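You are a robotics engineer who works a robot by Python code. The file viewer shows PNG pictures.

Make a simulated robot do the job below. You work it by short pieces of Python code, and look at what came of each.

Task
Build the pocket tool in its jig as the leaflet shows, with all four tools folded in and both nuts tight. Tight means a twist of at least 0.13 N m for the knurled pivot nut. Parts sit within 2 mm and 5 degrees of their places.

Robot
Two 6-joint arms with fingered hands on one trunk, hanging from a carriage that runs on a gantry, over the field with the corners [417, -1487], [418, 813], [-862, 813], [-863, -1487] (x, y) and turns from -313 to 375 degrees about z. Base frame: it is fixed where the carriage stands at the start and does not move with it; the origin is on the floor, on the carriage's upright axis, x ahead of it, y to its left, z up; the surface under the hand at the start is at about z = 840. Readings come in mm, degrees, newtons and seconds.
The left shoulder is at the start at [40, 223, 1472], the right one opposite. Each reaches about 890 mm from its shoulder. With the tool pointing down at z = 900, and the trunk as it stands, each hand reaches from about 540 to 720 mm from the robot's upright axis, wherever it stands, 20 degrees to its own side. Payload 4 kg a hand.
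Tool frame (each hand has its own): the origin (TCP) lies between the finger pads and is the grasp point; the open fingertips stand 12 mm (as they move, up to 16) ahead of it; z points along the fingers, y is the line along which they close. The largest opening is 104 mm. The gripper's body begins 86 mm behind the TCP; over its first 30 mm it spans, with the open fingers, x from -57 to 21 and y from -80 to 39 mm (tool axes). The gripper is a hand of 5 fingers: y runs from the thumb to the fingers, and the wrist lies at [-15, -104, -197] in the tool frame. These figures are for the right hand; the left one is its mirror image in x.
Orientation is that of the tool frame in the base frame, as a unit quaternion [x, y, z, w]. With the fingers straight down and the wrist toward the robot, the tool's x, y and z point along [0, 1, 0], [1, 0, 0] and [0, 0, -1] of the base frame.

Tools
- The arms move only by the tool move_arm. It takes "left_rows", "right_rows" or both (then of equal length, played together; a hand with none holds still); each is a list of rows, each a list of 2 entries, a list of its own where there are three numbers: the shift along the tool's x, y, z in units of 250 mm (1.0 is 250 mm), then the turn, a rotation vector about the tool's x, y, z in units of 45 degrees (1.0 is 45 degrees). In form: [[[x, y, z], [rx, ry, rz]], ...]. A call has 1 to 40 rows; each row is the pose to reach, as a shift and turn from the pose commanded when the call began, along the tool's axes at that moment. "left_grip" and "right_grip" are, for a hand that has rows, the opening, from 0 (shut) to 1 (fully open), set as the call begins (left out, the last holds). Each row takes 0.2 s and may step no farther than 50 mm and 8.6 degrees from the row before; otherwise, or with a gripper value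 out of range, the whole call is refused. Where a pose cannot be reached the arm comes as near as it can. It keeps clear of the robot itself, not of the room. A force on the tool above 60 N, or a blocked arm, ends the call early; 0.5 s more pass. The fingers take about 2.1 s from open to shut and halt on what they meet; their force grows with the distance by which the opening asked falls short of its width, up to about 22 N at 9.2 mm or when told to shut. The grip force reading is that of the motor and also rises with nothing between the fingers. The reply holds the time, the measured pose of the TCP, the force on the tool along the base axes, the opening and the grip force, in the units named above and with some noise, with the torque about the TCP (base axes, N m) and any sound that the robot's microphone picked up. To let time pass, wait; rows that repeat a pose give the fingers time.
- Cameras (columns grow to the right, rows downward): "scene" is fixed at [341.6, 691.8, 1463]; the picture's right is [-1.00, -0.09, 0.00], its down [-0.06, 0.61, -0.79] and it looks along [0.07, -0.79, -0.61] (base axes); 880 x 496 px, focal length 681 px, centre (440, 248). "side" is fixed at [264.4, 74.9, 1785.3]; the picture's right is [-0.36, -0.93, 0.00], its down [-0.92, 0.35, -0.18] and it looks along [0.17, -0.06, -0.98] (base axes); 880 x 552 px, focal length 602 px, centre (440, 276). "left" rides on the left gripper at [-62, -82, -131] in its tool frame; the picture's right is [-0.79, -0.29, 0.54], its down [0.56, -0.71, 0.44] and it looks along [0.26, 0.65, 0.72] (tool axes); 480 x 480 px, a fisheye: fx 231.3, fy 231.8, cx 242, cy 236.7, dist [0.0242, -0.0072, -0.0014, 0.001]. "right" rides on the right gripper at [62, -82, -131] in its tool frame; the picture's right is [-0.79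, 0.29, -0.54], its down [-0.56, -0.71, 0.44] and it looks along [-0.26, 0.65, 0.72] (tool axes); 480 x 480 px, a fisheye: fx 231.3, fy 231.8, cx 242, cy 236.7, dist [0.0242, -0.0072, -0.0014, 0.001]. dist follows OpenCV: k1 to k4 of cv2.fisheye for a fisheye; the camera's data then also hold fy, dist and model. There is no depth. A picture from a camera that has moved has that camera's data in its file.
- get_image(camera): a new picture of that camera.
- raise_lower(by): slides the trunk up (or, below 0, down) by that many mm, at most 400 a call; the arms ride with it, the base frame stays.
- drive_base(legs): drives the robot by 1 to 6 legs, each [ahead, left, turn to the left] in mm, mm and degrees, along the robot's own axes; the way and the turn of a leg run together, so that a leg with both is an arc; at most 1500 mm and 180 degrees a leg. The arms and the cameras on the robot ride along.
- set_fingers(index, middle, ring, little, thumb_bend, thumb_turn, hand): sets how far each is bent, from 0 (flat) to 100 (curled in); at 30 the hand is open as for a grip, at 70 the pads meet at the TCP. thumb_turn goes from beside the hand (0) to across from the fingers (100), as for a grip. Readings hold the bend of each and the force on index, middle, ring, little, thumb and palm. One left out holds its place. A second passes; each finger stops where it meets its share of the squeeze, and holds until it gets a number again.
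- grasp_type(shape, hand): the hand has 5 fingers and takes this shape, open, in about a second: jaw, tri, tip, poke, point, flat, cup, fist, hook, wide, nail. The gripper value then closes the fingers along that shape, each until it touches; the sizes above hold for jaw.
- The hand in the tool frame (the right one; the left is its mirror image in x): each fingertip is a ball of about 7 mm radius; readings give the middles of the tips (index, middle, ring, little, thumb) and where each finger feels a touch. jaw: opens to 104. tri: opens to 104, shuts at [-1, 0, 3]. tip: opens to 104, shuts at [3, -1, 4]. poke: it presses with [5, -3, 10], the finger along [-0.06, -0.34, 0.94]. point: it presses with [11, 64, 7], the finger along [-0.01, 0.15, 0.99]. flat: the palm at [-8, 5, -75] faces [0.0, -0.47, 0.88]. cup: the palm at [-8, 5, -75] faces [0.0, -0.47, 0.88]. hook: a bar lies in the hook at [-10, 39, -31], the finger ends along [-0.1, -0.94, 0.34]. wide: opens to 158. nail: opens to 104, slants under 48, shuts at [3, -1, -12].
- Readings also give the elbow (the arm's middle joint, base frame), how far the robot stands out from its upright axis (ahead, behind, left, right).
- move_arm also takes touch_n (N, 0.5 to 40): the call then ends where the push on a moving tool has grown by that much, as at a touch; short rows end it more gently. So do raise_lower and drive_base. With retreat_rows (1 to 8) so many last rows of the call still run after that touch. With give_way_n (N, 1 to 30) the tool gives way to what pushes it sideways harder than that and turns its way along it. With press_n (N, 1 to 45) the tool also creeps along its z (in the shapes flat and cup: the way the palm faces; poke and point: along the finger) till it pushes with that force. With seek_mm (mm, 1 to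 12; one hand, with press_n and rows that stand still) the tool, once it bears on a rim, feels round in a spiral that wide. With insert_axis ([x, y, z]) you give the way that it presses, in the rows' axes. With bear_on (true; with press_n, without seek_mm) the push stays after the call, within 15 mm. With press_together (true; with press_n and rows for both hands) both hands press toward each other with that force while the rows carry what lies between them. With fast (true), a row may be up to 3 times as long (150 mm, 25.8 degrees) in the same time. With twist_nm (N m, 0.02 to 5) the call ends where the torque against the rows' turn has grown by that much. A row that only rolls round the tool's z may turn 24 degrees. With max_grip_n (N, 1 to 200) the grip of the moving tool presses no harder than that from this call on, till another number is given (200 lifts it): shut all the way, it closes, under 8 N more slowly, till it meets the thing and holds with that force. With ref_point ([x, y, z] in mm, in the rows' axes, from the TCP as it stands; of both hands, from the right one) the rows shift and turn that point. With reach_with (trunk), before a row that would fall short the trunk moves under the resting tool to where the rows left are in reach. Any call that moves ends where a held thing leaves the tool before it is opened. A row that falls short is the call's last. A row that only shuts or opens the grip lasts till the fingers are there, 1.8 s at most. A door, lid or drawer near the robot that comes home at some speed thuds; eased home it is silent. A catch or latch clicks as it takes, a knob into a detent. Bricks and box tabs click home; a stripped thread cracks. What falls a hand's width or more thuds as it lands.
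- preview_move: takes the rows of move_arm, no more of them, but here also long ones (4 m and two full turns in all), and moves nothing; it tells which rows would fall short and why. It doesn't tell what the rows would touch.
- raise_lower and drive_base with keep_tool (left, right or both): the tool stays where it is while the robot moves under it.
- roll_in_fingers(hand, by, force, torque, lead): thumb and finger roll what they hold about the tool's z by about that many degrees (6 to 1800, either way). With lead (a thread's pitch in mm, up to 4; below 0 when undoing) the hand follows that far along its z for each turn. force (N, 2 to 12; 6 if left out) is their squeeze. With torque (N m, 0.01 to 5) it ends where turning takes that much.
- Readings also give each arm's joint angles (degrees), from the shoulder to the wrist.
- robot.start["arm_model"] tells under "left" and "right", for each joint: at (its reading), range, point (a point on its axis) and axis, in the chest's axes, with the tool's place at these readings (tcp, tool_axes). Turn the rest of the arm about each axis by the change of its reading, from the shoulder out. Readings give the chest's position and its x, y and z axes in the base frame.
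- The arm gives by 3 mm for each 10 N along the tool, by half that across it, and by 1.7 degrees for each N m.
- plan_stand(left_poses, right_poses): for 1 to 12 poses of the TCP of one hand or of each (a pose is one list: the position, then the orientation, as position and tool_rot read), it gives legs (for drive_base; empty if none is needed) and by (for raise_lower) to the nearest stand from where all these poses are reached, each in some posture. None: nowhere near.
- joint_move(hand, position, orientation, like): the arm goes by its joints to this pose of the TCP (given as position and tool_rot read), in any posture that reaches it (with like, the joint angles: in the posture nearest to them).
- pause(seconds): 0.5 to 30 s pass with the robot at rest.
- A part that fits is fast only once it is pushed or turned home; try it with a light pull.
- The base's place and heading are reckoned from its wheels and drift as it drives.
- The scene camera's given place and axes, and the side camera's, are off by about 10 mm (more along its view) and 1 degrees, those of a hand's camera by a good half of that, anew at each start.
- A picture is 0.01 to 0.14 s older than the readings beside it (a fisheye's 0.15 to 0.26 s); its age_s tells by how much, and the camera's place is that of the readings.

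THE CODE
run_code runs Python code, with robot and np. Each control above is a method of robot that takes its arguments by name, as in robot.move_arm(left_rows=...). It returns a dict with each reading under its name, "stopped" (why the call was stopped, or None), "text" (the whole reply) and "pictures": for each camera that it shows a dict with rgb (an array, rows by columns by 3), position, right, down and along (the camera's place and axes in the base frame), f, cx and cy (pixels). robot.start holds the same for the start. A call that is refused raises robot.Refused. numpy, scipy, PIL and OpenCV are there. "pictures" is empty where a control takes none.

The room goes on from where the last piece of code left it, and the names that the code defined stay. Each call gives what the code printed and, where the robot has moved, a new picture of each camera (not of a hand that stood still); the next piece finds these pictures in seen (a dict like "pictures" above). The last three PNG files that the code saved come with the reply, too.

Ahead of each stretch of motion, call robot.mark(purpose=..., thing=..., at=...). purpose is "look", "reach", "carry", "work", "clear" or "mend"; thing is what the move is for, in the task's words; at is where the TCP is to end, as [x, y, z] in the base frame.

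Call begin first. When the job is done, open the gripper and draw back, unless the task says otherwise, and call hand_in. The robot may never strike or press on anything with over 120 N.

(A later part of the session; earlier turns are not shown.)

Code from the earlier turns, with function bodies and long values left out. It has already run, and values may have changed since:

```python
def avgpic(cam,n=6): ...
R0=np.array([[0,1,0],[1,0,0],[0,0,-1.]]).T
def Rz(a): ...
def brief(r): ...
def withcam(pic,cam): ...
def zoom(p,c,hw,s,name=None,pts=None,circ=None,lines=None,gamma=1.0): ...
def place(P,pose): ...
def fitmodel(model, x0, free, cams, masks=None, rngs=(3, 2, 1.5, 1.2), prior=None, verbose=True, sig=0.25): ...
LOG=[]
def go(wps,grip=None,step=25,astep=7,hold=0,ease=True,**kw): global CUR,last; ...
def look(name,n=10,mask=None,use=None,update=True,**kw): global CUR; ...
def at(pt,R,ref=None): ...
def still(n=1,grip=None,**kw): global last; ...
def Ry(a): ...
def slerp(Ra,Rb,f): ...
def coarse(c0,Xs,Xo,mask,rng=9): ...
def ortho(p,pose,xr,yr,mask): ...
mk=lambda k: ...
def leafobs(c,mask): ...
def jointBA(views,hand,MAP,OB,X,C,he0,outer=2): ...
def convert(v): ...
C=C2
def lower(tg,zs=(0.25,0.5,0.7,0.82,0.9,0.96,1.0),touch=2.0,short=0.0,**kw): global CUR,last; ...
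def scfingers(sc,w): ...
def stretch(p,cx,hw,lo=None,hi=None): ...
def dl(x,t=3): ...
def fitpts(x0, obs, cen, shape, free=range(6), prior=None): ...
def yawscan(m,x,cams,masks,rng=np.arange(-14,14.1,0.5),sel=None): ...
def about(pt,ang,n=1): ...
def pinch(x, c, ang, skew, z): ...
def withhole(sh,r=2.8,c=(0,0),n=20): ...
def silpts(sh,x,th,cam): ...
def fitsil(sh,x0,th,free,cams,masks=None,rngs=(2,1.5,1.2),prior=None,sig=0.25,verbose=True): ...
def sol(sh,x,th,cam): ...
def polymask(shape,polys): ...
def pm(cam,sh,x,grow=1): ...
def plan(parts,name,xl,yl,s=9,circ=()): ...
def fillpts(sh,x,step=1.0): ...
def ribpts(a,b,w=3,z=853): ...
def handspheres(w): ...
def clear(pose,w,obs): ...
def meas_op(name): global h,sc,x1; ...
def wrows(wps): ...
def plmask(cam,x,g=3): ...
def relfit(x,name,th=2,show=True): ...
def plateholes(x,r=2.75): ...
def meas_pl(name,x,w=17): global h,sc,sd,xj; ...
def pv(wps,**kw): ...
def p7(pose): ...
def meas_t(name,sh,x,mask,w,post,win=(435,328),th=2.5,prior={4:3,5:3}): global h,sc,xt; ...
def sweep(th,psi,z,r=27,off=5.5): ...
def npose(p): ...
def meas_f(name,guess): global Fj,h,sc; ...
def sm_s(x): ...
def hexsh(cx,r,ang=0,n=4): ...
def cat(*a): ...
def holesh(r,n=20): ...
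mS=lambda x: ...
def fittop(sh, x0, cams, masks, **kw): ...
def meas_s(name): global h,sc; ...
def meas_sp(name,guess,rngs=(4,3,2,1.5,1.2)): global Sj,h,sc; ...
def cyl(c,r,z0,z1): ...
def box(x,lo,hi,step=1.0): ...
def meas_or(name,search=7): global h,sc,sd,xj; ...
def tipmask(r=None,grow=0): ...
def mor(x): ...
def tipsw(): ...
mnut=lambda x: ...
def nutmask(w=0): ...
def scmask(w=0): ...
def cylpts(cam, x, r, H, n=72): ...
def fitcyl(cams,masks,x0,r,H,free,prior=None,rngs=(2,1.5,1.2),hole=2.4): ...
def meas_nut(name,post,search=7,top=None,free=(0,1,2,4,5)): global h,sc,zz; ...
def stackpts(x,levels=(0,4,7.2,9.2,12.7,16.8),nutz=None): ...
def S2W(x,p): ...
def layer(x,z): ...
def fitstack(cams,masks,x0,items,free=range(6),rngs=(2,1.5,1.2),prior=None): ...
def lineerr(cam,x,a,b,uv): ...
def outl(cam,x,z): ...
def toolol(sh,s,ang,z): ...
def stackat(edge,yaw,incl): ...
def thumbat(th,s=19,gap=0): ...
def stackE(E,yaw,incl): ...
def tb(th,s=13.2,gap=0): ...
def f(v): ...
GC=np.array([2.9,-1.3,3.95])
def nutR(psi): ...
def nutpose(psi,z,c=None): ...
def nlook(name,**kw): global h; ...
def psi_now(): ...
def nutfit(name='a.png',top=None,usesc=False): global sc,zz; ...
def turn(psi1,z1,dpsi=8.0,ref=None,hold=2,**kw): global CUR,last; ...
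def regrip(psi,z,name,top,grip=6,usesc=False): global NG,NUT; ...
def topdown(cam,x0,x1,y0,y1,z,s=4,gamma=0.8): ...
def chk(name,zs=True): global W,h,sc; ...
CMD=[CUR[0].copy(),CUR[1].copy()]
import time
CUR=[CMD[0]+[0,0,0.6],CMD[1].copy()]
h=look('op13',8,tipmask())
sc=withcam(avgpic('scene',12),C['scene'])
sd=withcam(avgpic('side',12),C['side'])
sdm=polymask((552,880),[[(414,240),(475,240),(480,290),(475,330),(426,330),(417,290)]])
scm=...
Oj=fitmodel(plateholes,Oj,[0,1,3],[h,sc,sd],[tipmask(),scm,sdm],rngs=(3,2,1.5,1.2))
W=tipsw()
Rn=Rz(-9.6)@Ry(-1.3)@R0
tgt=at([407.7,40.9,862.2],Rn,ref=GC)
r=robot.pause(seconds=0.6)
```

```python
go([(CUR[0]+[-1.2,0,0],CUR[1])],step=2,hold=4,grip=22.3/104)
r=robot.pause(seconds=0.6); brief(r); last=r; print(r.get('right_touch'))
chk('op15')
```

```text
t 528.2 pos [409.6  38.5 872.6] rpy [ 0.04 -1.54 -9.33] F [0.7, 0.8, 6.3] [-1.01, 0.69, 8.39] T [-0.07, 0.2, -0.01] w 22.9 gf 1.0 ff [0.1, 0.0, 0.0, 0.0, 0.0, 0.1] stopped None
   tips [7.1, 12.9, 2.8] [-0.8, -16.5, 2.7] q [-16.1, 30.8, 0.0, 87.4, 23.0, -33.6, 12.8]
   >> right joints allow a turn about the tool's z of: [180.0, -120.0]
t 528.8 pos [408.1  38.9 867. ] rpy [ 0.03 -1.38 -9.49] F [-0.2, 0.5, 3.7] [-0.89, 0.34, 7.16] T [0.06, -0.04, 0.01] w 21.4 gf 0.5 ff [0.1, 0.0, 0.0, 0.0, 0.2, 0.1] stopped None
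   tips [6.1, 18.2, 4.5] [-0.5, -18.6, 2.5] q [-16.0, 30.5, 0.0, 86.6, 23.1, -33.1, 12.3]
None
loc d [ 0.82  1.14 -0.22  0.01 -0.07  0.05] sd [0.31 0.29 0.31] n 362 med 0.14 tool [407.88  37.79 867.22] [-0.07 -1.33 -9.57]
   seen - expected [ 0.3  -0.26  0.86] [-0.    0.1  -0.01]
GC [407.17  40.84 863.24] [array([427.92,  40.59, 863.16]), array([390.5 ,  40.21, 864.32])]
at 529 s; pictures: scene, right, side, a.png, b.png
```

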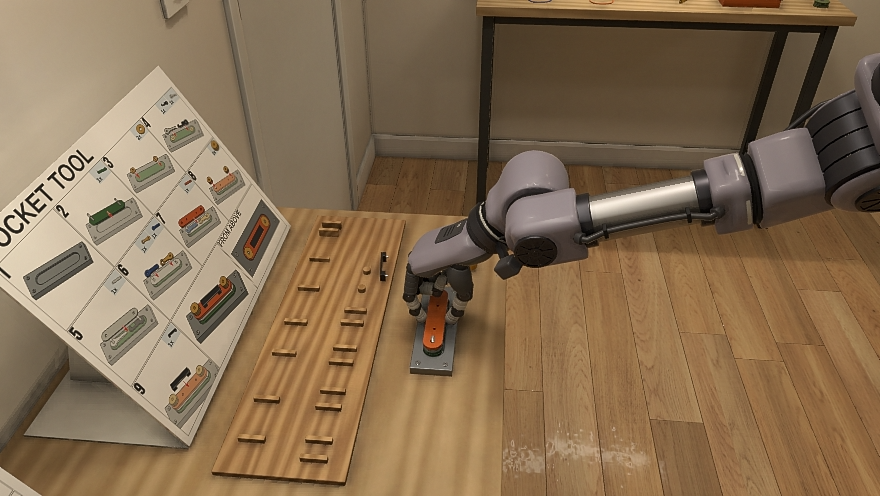

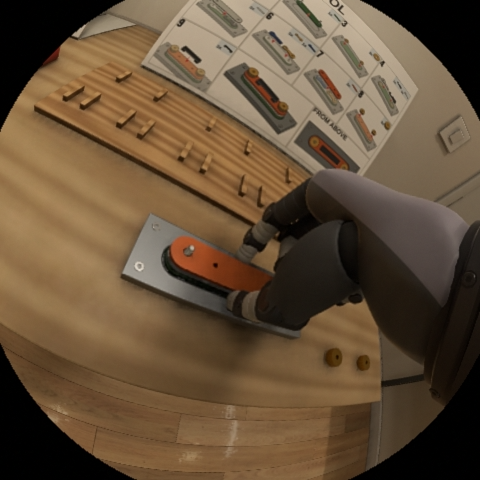

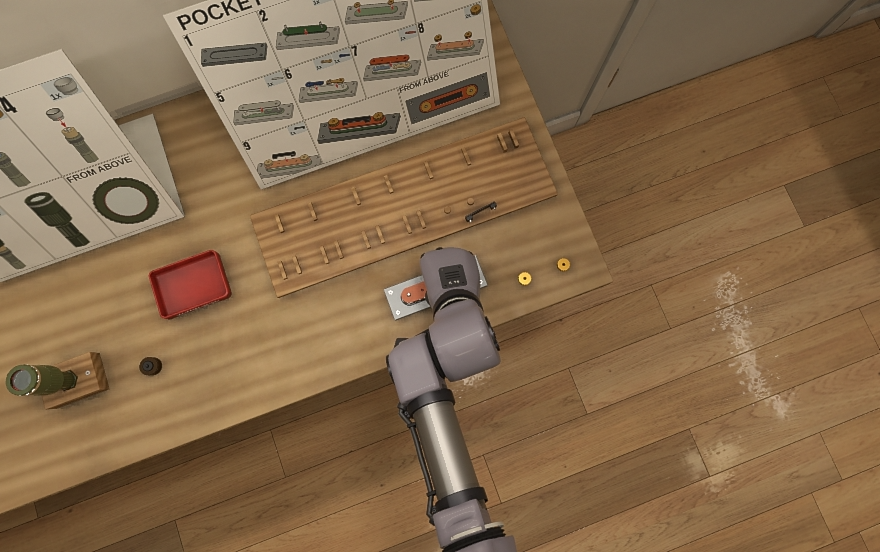

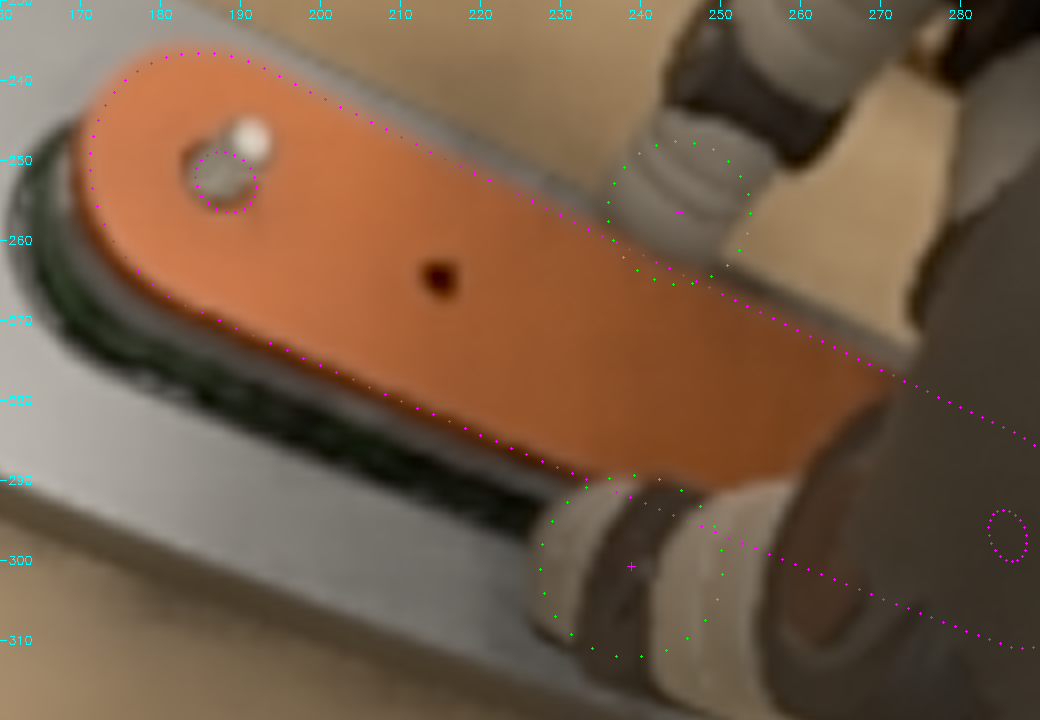

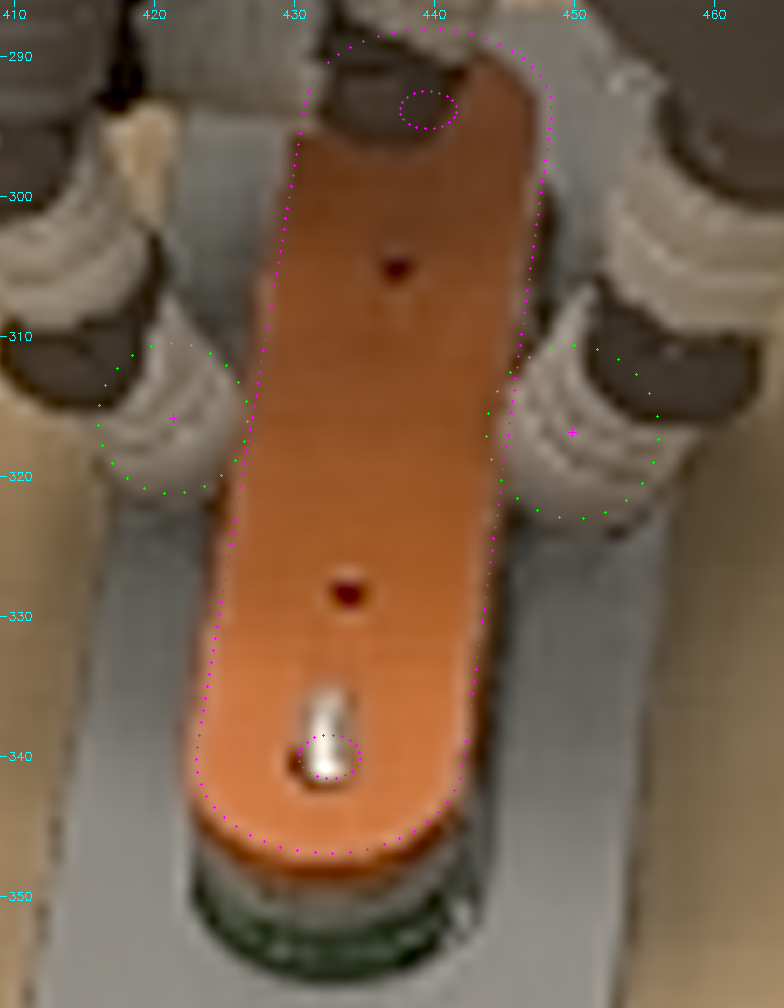

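```python
CUR=[LOG[-2][1]+[-1.2,0,0],LOG[-2][2].copy()]; print(LOG[-2][0],CUR[0])
robot.mark(purpose='mend',thing='orange scale (three-finger grip)',at=[408,41,866])
still(2,grip=31/104)
Rt=Ry(-1.3)@R0
go([(CUR[0]+[0,0,10],CUR[1]),(np.array([408.5,42,884.]),Rt)],step=8)
last=robot.grasp_type(shape='tri',hand='right'); brief(last)
go([(np.array([408.5,42,879.]),Rt)],step=1,grip=32/104,hold=3)
print(last['right_fingertips'])
h=look('op16',8,tipmask(grow=20)); tp=np.array(last['right_fingertips'])+[0,1,0]; Wt=CUR[0]+tp@CUR[1].T; print(Wt)
sc=withcam(avgpic('scene',12),C['scene'])
zoom(h,(225,275),(65,55),8,'a.png',gamma=0.6,circ=[(Wt[0],7),(Wt[1],7),(Wt[4],8)],lines=[place(plateholes(Oj)[0],Oj)])
zoom(sc,(437,312),(32,42),12,'b.png',gamma=0.6,circ=[(Wt[0],7),(Wt[1],7),(Wt[4],8)],lines=[place(plateholes(Oj)[0],Oj)])
```

```text
op14 [407.57  38.04 866.36]
t 530.3 pos [408.   39.3 866.4] rpy [ 0.03 -1.38 -9.49] F [0.3, -0.2, -1.2] [0.02, -0.23, 0.47] T [0.0, 0.01, 0.03] w 28.4 gf 0.1 ff [0.0, 0.0, 0.0, 0.0, 0.0, 0.1] stopped None
   tips [6.9, 22.2, 5.4] [0.0, -22.5, 2.5] q [-15.9, 30.3, 0.0, 86.4, 23.0, -33.0, 12.2]
   >> right joints allow a turn about the tool's z of: [180.0, -120.0]
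   touch None
t 531.6 pos [408.9  44.5 884.9] rpy [ 0.41 -1.38 -0.33] F [-1.5, 0.1, 0.3]  T [-0.04, -0.01, 0.03] w 28.7 gf 0.1 ff [0.0, 0.0, 0.0, 0.0, 0.0, 0.0] stopped None
   tips [6.9, 22.2, 5.4] [0.0, -22.5, 2.5] q [-17.3, 34.8, 0.0, 90.4, 35.4, -34.6, -0.3]
   >> right joints allow a turn about the tool's z of: [180.0, -150.0]
t 532.5 pos [409.   44.1 885. ] rpy [ 0.49 -1.46 -0.33] F [1.1, -0.2, 0.7]  T [-0.04, -0.01, 0.02] w 96.8 gf 0.2 ff [0.1, 0.1, 0.0, 0.0, 0.0, 0.0] stopped None
   tips [9.9, 53.9, 3.7] [-0.1, -57.8, 2.1] q [-17.3, 34.9, 0.0, 90.4, 35.4, -34.6, -0.2]
t 535.7 pos [409.3  42.9 879.4] rpy [ 0.49 -1.46 -0.33] F [0.2, -0.1, 0.8] [0.08, 0.02, -0.18] T [0.0, -0.01, -0.03] w 32.3 gf 0.0 ff [0.0, 0.0, 0.0, 0.0, 0.0, 0.1] stopped None
   tips [8.0, 23.6, 3.8] [-0.5, -23.6, 2.3] q [-16.7, 34.3, 0.0, 89.1, 35.9, -34.2, -1.4]
   >> right joints allow a turn about the tool's z of: [190.0, -150.0]
[[8.0, 23.6, 3.8], [-10.1, 23.0, 4.2], [-25.3, -8.1, -54.0], [-42.4, -9.2, -61.3], [-0.5, -23.6, 2.3]]
loc d [-0.   -0.36 -0.25  0.05 -0.03 -0.01] sd [0.38 0.32 0.37] n 330 med 0.12 tool [408.88  41.36 879.  ] [ 0.39 -1.29 -0.42]
   seen - expected [ 0.38 -0.64 -0.  ] [ 0.39  0.01 -0.41]
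[[433.62  49.2  875.81]
 [432.9   31.11 875.27]
 [400.39  15.75 932.65]
 [399.    -1.39 939.81]
 [386.33  41.04 876.19]]
at 536 s; pictures: scene, right, side, a.png, b.png
```

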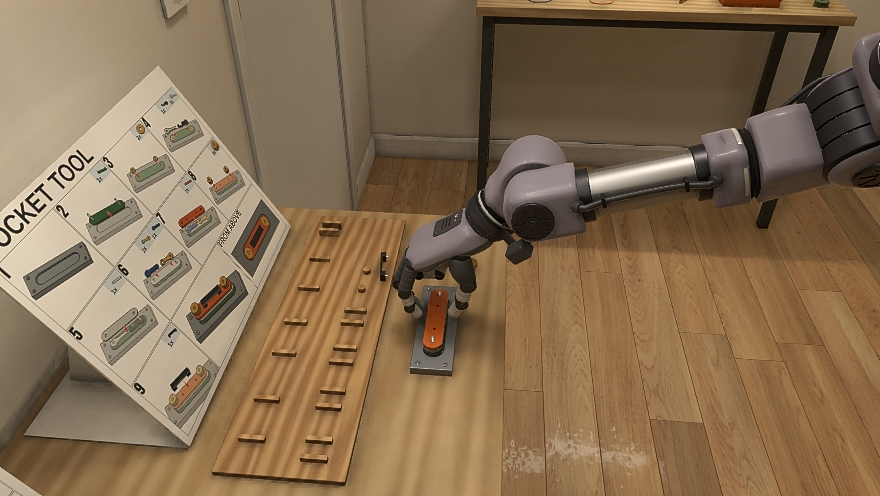

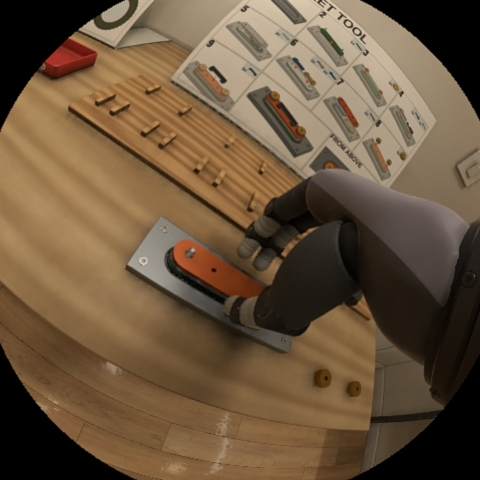

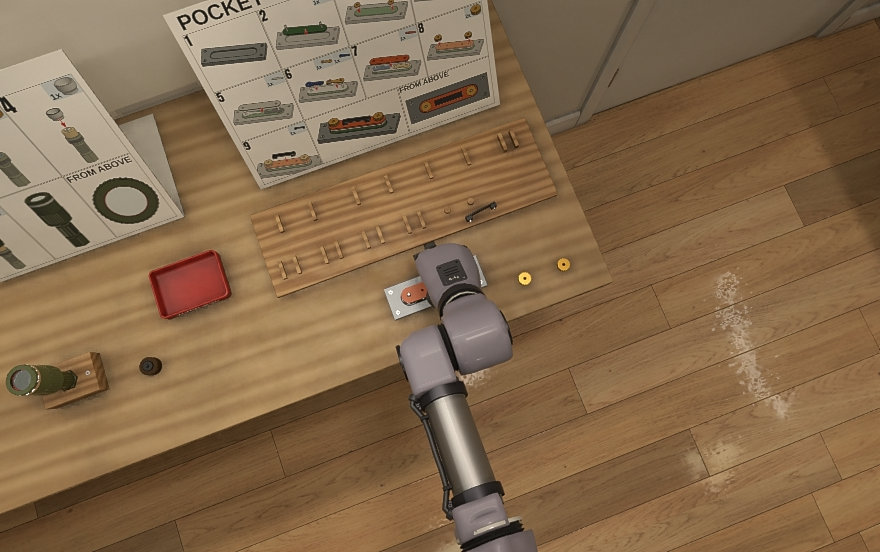

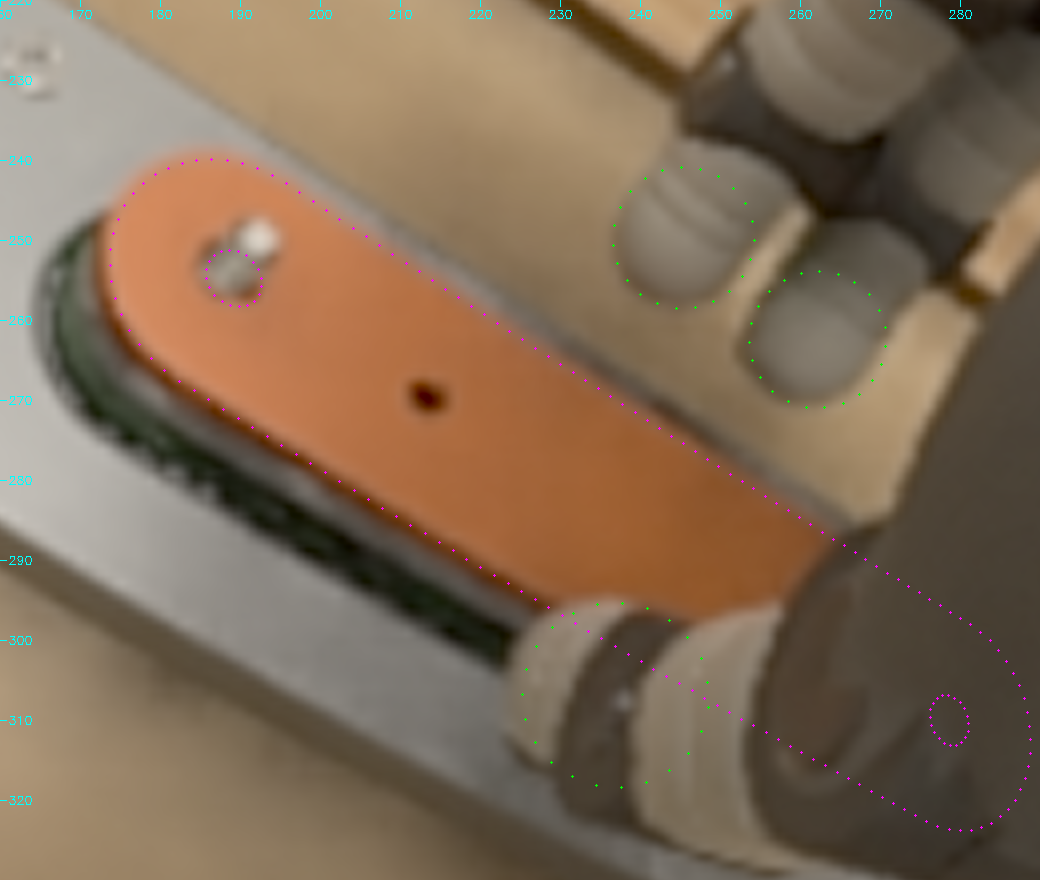

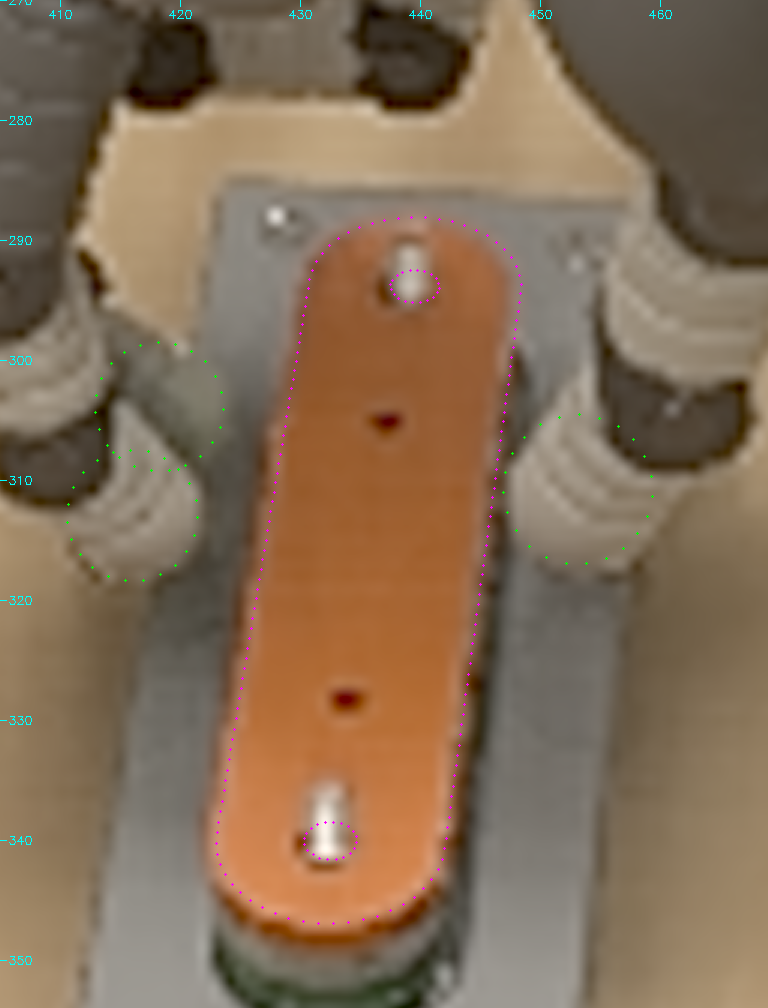

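```python
Rt=Rz(0.2)@Ry(-1.5)@R0
go([(CUR[0]+[-1.6,0.8,-5],Rt),(CUR[0]+[-1.6,0.8,-13],Rt)],step=3,hold=2,touch_n=2.5)
h=look('op17',8,tipmask(grow=20)); CMD=[CUR[0].copy(),CUR[1].copy()]
tp=np.array(last['right_fingertips'])+[0,1,0]; Wt=CUR[0]+tp@CUR[1].T; print(Wt[[0,1,4]])
if abs(Wt[[0,1,4],2].mean()-862.8)<1.5 and abs((Wt[:2,0].mean()-7+Wt[4,0]+8.3)/2-408.9)<1.3:
    still(4,grip=21.5/104,max_grip_n=4)
    r=robot.pause(seconds=0.6); brief(r); last=r; print(r.get('right_touch'),r['right_fingertips'])
    h=look('op18',8,tipmask(grow=20)); tp=np.array(last['right_fingertips'])+[0,1,0]; Wt=CUR[0]+tp@CUR[1].T; print(Wt[[0,1,4]])
sc=withcam(avgpic('scene',12),C['scene'])
zoom(h,(225,275),(65,55),8,'a.png',gamma=0.6,circ=[(Wt[0],7),(Wt[1],7),(Wt[4],8)],lines=[place(plateholes(Oj)[0],Oj)])
zoom(sc,(437,318),(32,42),12,'b.png',gamma=0.6,circ=[(Wt[0],7),(Wt[1],7),(Wt[4],8)],lines=[place(plateholes(Oj)[0],Oj)])
```

```text
t 537.5 pos [408.   43.7 866.8] rpy [-0.01 -1.46  0.65] F [-0.9, 0.6, 0.2] [-0.23, 0.11, -0.15] T [0.0, 0.0, 0.01] w 32.3 gf 0.1 ff [0.0, 0.1, 0.0, 0.1, 0.0, 0.0] stopped None
   tips [8.0, 23.6, 3.8] [-0.5, -23.6, 2.3] q [-15.7, 32.9, 0.0, 86.8, 36.8, -33.3, -5.2]
   >> right joints allow a turn about the tool's z of: [190.0, -110.0]
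loc d [-0.54  0.01  0.65  0.   -0.06  0.12] sd [0.37 0.3  0.4 ] n 312 med 0.21 tool [407.63  42.51 866.97] [-0.24 -1.42  0.67]
   seen - expected [0.35 0.35 0.97] [-0.24  0.08  0.46]
[[432.22  50.78 863.75]
 [431.84  32.67 863.41]
 [385.09  41.73 864.11]]
t 539.2 pos [407.8  41.8 872.5] rpy [-0.17 -1.46  0.65] F [-5.6, 0.2, 19.0] [-0.4, 0.18, 3.49] T [0.01, 0.05, -0.02] w 20.5 gf 1.9 ff [0.0, 0.0, 0.0, 0.1, 0.0, 0.0] stopped None
   tips [7.0, 17.0, 3.8] [1.6, -16.2, 2.1] q [-16.0, 33.4, 0.0, 87.7, 36.5, -33.6, -4.5]
   >> right joints allow a turn about the tool's z of: [190.0, -110.0]
   touch None
t 539.9 pos [408.5  43.6 867. ] rpy [-0.17 -1.46  0.65] F [0.4, -0.5, 8.4] [-0.68, -0.21, 6.95] T [0.01, -0.04, -0.03] w 24.3 gf 4.2 ff [0.1, 0.1, 0.0, 0.1, 0.3, 0.0] stopped None
   tips [7.1, 18.3, 3.3] [0.2, -17.7, 1.9] q [-15.8, 33.1, 0.0, 87.0, 36.8, -33.4, -5.0]
None [[7.1, 18.3, 3.3], [-10.0, 16.6, 2.5], [-25.7, -7.3, -58.8], [-41.6, -8.8, -63.7], [0.2, -17.7, 1.9]]
loc d [-0.63  0.67 -0.23 -0.04 -0.02  0.12] sd [0.43 0.33 0.46] n 276 med 0.32 tool [408.56  41.54 871.81] [-0.26 -1.38  0.77]
   seen - expected [ 0.93 -0.97  4.84] [-0.03  0.05  0.1 ]
[[427.84  48.88 868.94]
 [426.35  31.77 869.78]
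 [391.91  41.51 869.51]]
at 542 s; pictures: scene, right, side, a.png, b.png
```

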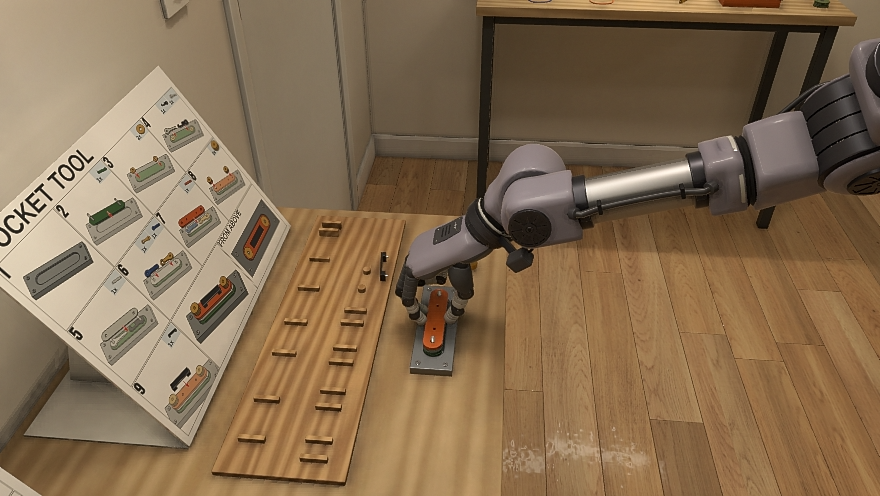

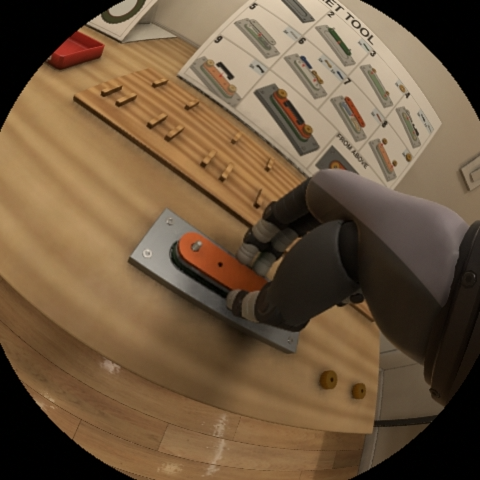

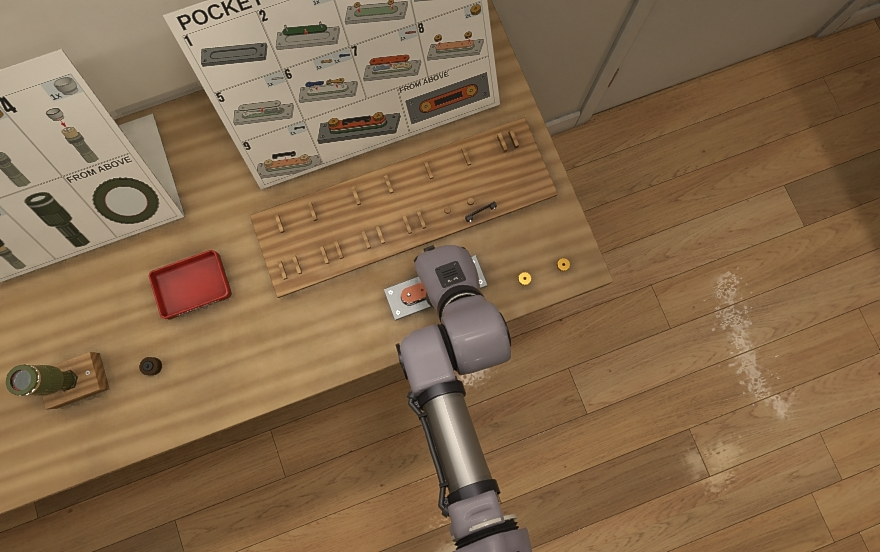

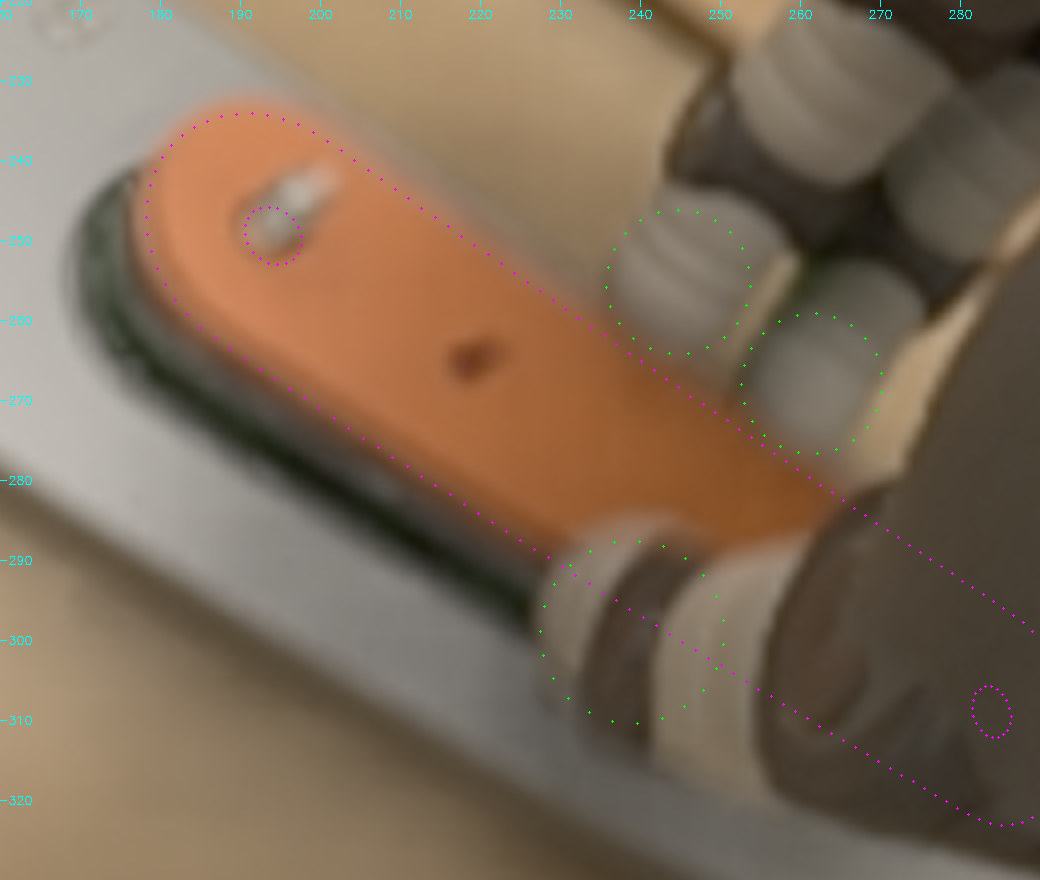

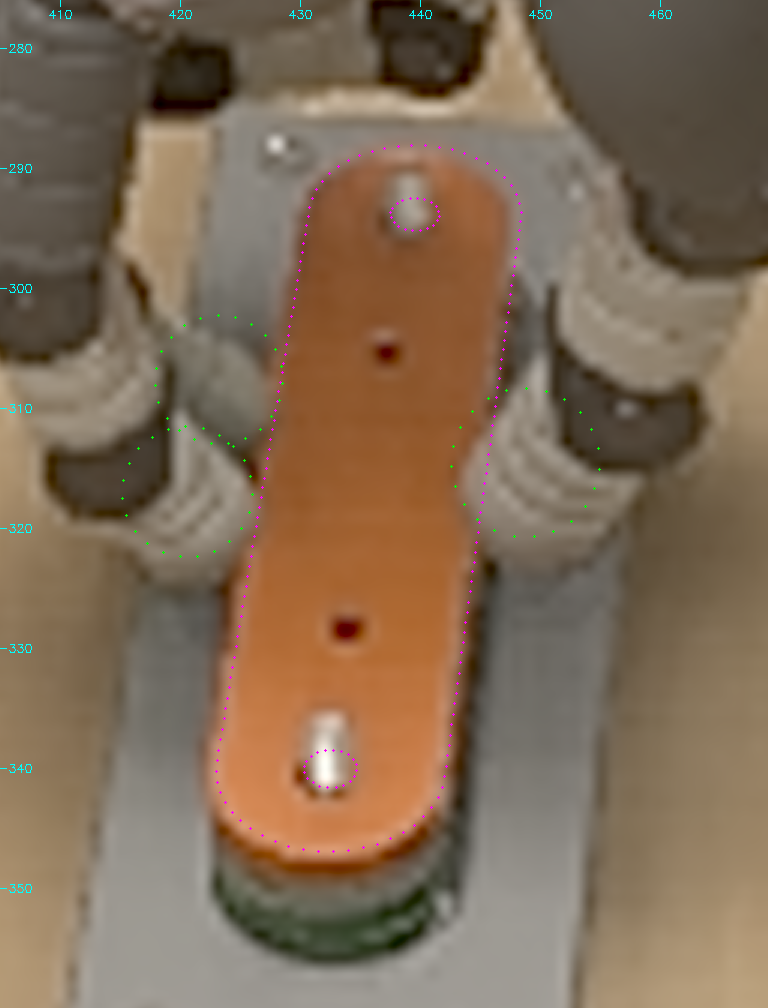

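```python
CUR=[CMD[0].copy(),CMD[1].copy()]
robot.mark(purpose='clear',thing='orange scale',at=[407,42,890])
go([(CUR[0]+[0,0,6],CUR[1]),(CUR[0]+[0,0,24],CUR[1])],step=5,hold=2,grip=34/104,max_grip_n=200)
h=look('op19',16,tipmask(grow=20)); sc=withcam(avgpic('scene',24),C['scene']); sd=withcam(avgpic('side',16),C['side'])
scm=polymask((496,880),[[(400,260),(480,260),(480,283),(400,283)],[(400,283),(425,283),(423,316),(400,316)],[(448,283),(480,283),(480,318),(447,318)]])
Oj=fitmodel(plateholes,Oj,[0,1,2,3],[h,sc,sd],[tipmask(grow=20),scm,sdm],rngs=(3,2,1.5,1.2))
zoom(h,(215,285),(65,55),8,'a.png',gamma=0.5)
zoom(sc,(437,322),(28,40),13,'b.png',gamma=0.5)
```

```text
t 543.3 pos [406.3  43.8 889.9] rpy [-0.17 -1.46  0.65] F [0.3, -0.6, 0.0] [-0.17, 0.15, -0.13] T [0.02, 0.02, -0.02] w 34.6 gf 0.1 ff [0.0, 0.0, 0.1, 0.0, 0.0, 0.1] stopped None
   tips [7.9, 23.8, 3.1] [-0.2, -24.8, 3.2] q [-18.2, 35.6, 0.0, 91.8, 35.4, -34.9, -0.2]
   >> right joints allow a turn about the tool's z of: [180.0, -150.0]
loc d [-1.2   0.26  0.17  0.04 -0.01  0.  ] sd [0.39 0.34 0.38] n 348 med 0.15 tool [407.2   42.56 889.5 ] [-0.1  -1.36  0.57]
   seen - expected [-0.43  0.05 -1.47] [ 0.13  0.06 -0.1 ]
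fit [409.01  42.09 864.9   90.24   0.     0.    88.14  11.96] sd [0.06 0.08 0.12 0.08] [(106, 0.1), (198, 0.26), (64, 0.14)]
at 543 s; pictures: scene, right, side, a.png, b.png
```

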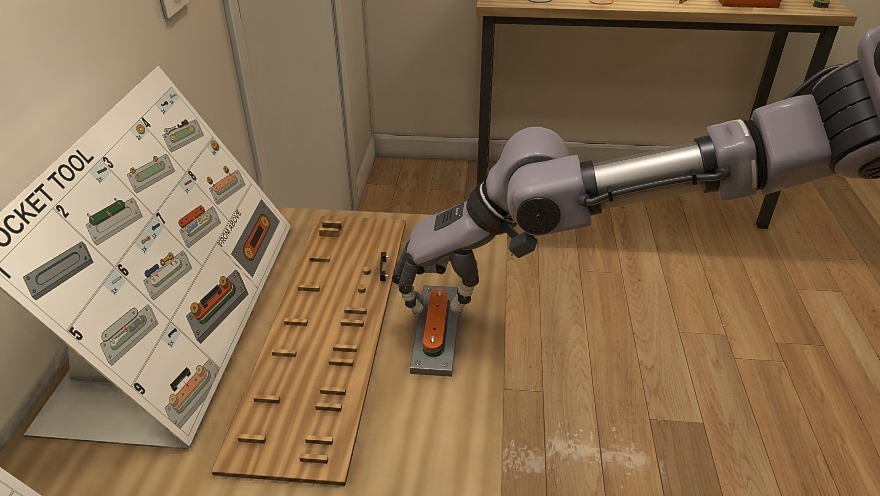

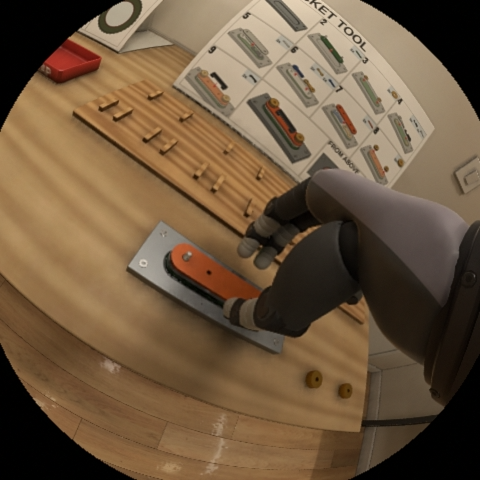

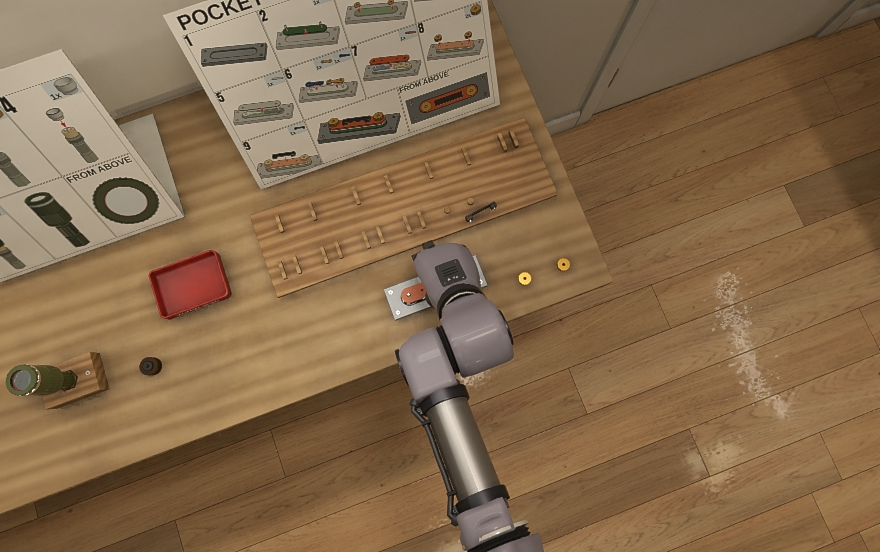

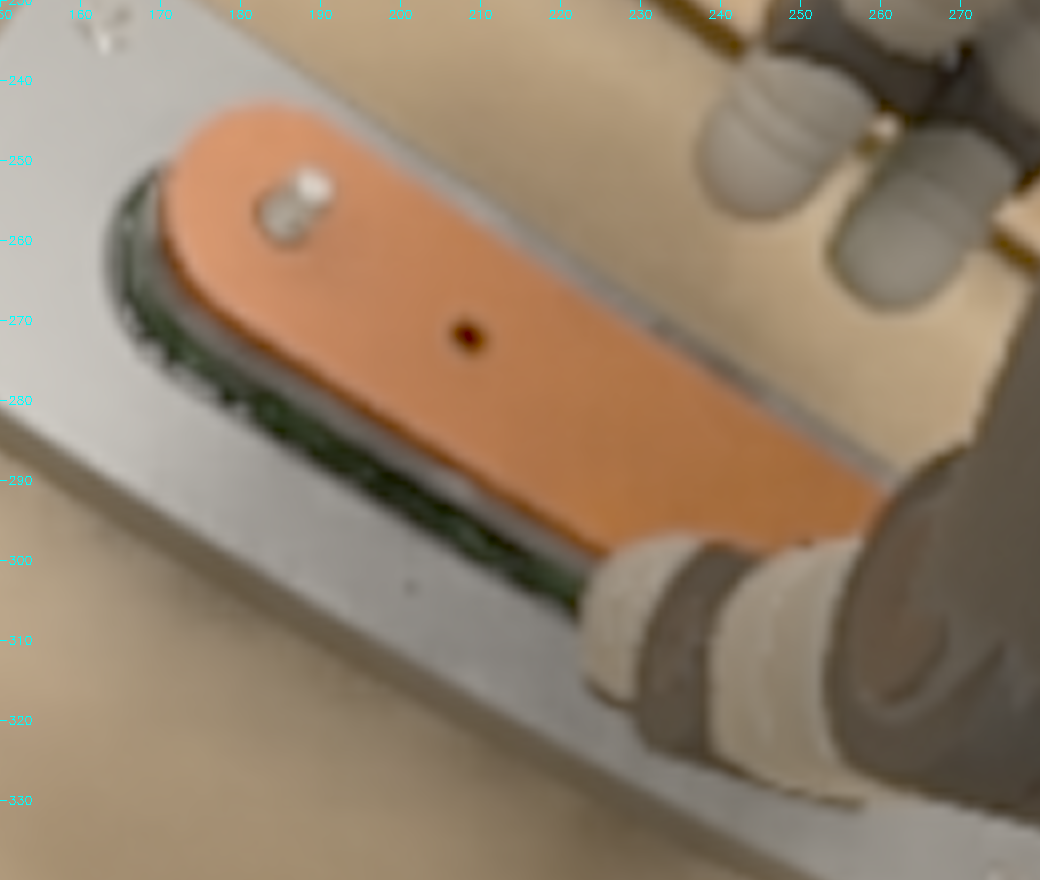

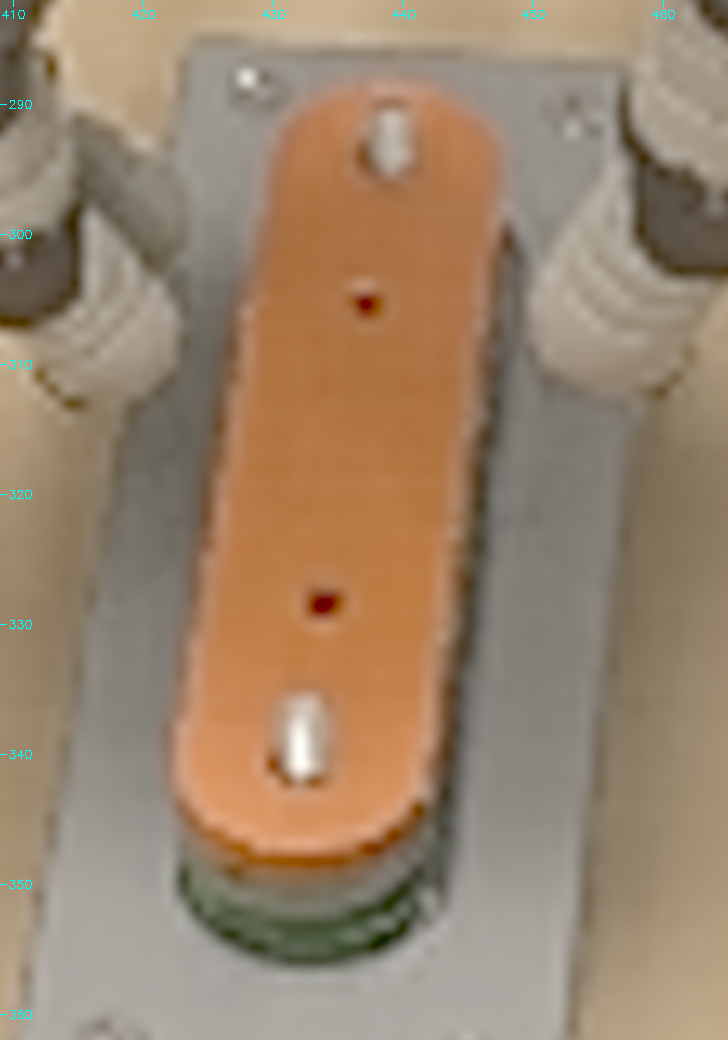

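```python
def tw3():
    tp=np.array(last['right_fingertips'])+[0,1,0]; return (CUR[0]+tp@CUR[1].T)[[0,1,4]]
def chk3(name,n=8):
    global h,sc,Wt
    h=look(name,n,tipmask(grow=20)); Wt=tw3(); print(Wt, 'gaps',Wt[0,0]-7-Oj[0]-12,Wt[1,0]-7-Oj[0]-12,Oj[0]-12-Wt[2,0]-8.3)
    sc=withcam(avgpic('scene',12),C['scene'])
    zoom(h,(225,275),(65,55),8,'a.png',gamma=0.6,circ=[(Wt[0],7),(Wt[1],7),(Wt[2],8)],lines=[place(plateholes(Oj)[0],Oj)])
    zoom(sc,(437,318),(32,42),12,'b.png',gamma=0.6,circ=[(Wt[0],7),(Wt[1],7),(Wt[2],8)],lines=[place(plateholes(Oj)[0],Oj)])
robot.mark(purpose='mend',thing='orange scale (pluck it off the posts)',at=[407.5,42.5,863])
Rt=Rz(0.2)@Ry(-1.4)@R0
go([(np.array([407.8,42.5,872.]),Rt),(np.array([407.8,42.5,863.0]),Rt)],step=4,hold=2,grip=28/104,touch_n=2.5)
chk3('op20')
```

```text
t 545.7 pos [408.2  44.  864.1] rpy [-0.08 -1.38  0.16] F [0.3, 0.0, 0.0] [-0.55, -0.47, 2.18] T [-0.03, 0.03, 0.01] w 27.4 gf 0.0 ff [0.1, 0.1, 0.0, 0.0, 0.4, 0.1] stopped stopped in row 10 (right hand): the force on the tool changed by as much as was asked; the commanded pose now lies on the row's line, as far along as the tool got
   tips [7.1, 20.9, 4.2] [-0.4, -21.2, 3.8] q [-15.5, 32.5, 0.0, 86.3, 36.3, -33.1, -4.9]
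   >> right joints allow a turn about the tool's z of: [190.0, -110.0]
   >> stopped in row 10 (right hand): the force on the tool changed by as much as was asked; the commanded pose now lies on the row's line, as far along as the tool got
loc d [-0.12 -1.13  0.36 -0.01 -0.06  0.11] sd [0.36 0.29 0.4 ] n 309 med 0.18 tool [407.68  42.51 864.39] [-0.28 -1.38  0.14]
   seen - expected [-0.12  0.01  1.39] [-0.28  0.02 -0.07]
[[429.66  49.65 860.68]
 [429.49  32.55 861.36]
 [387.58  42.05 860.11]] gaps 1.64870610839057 1.473667340029067 1.1311869839877424
at 546 s; pictures: scene, right, side, a.png, b.png
```

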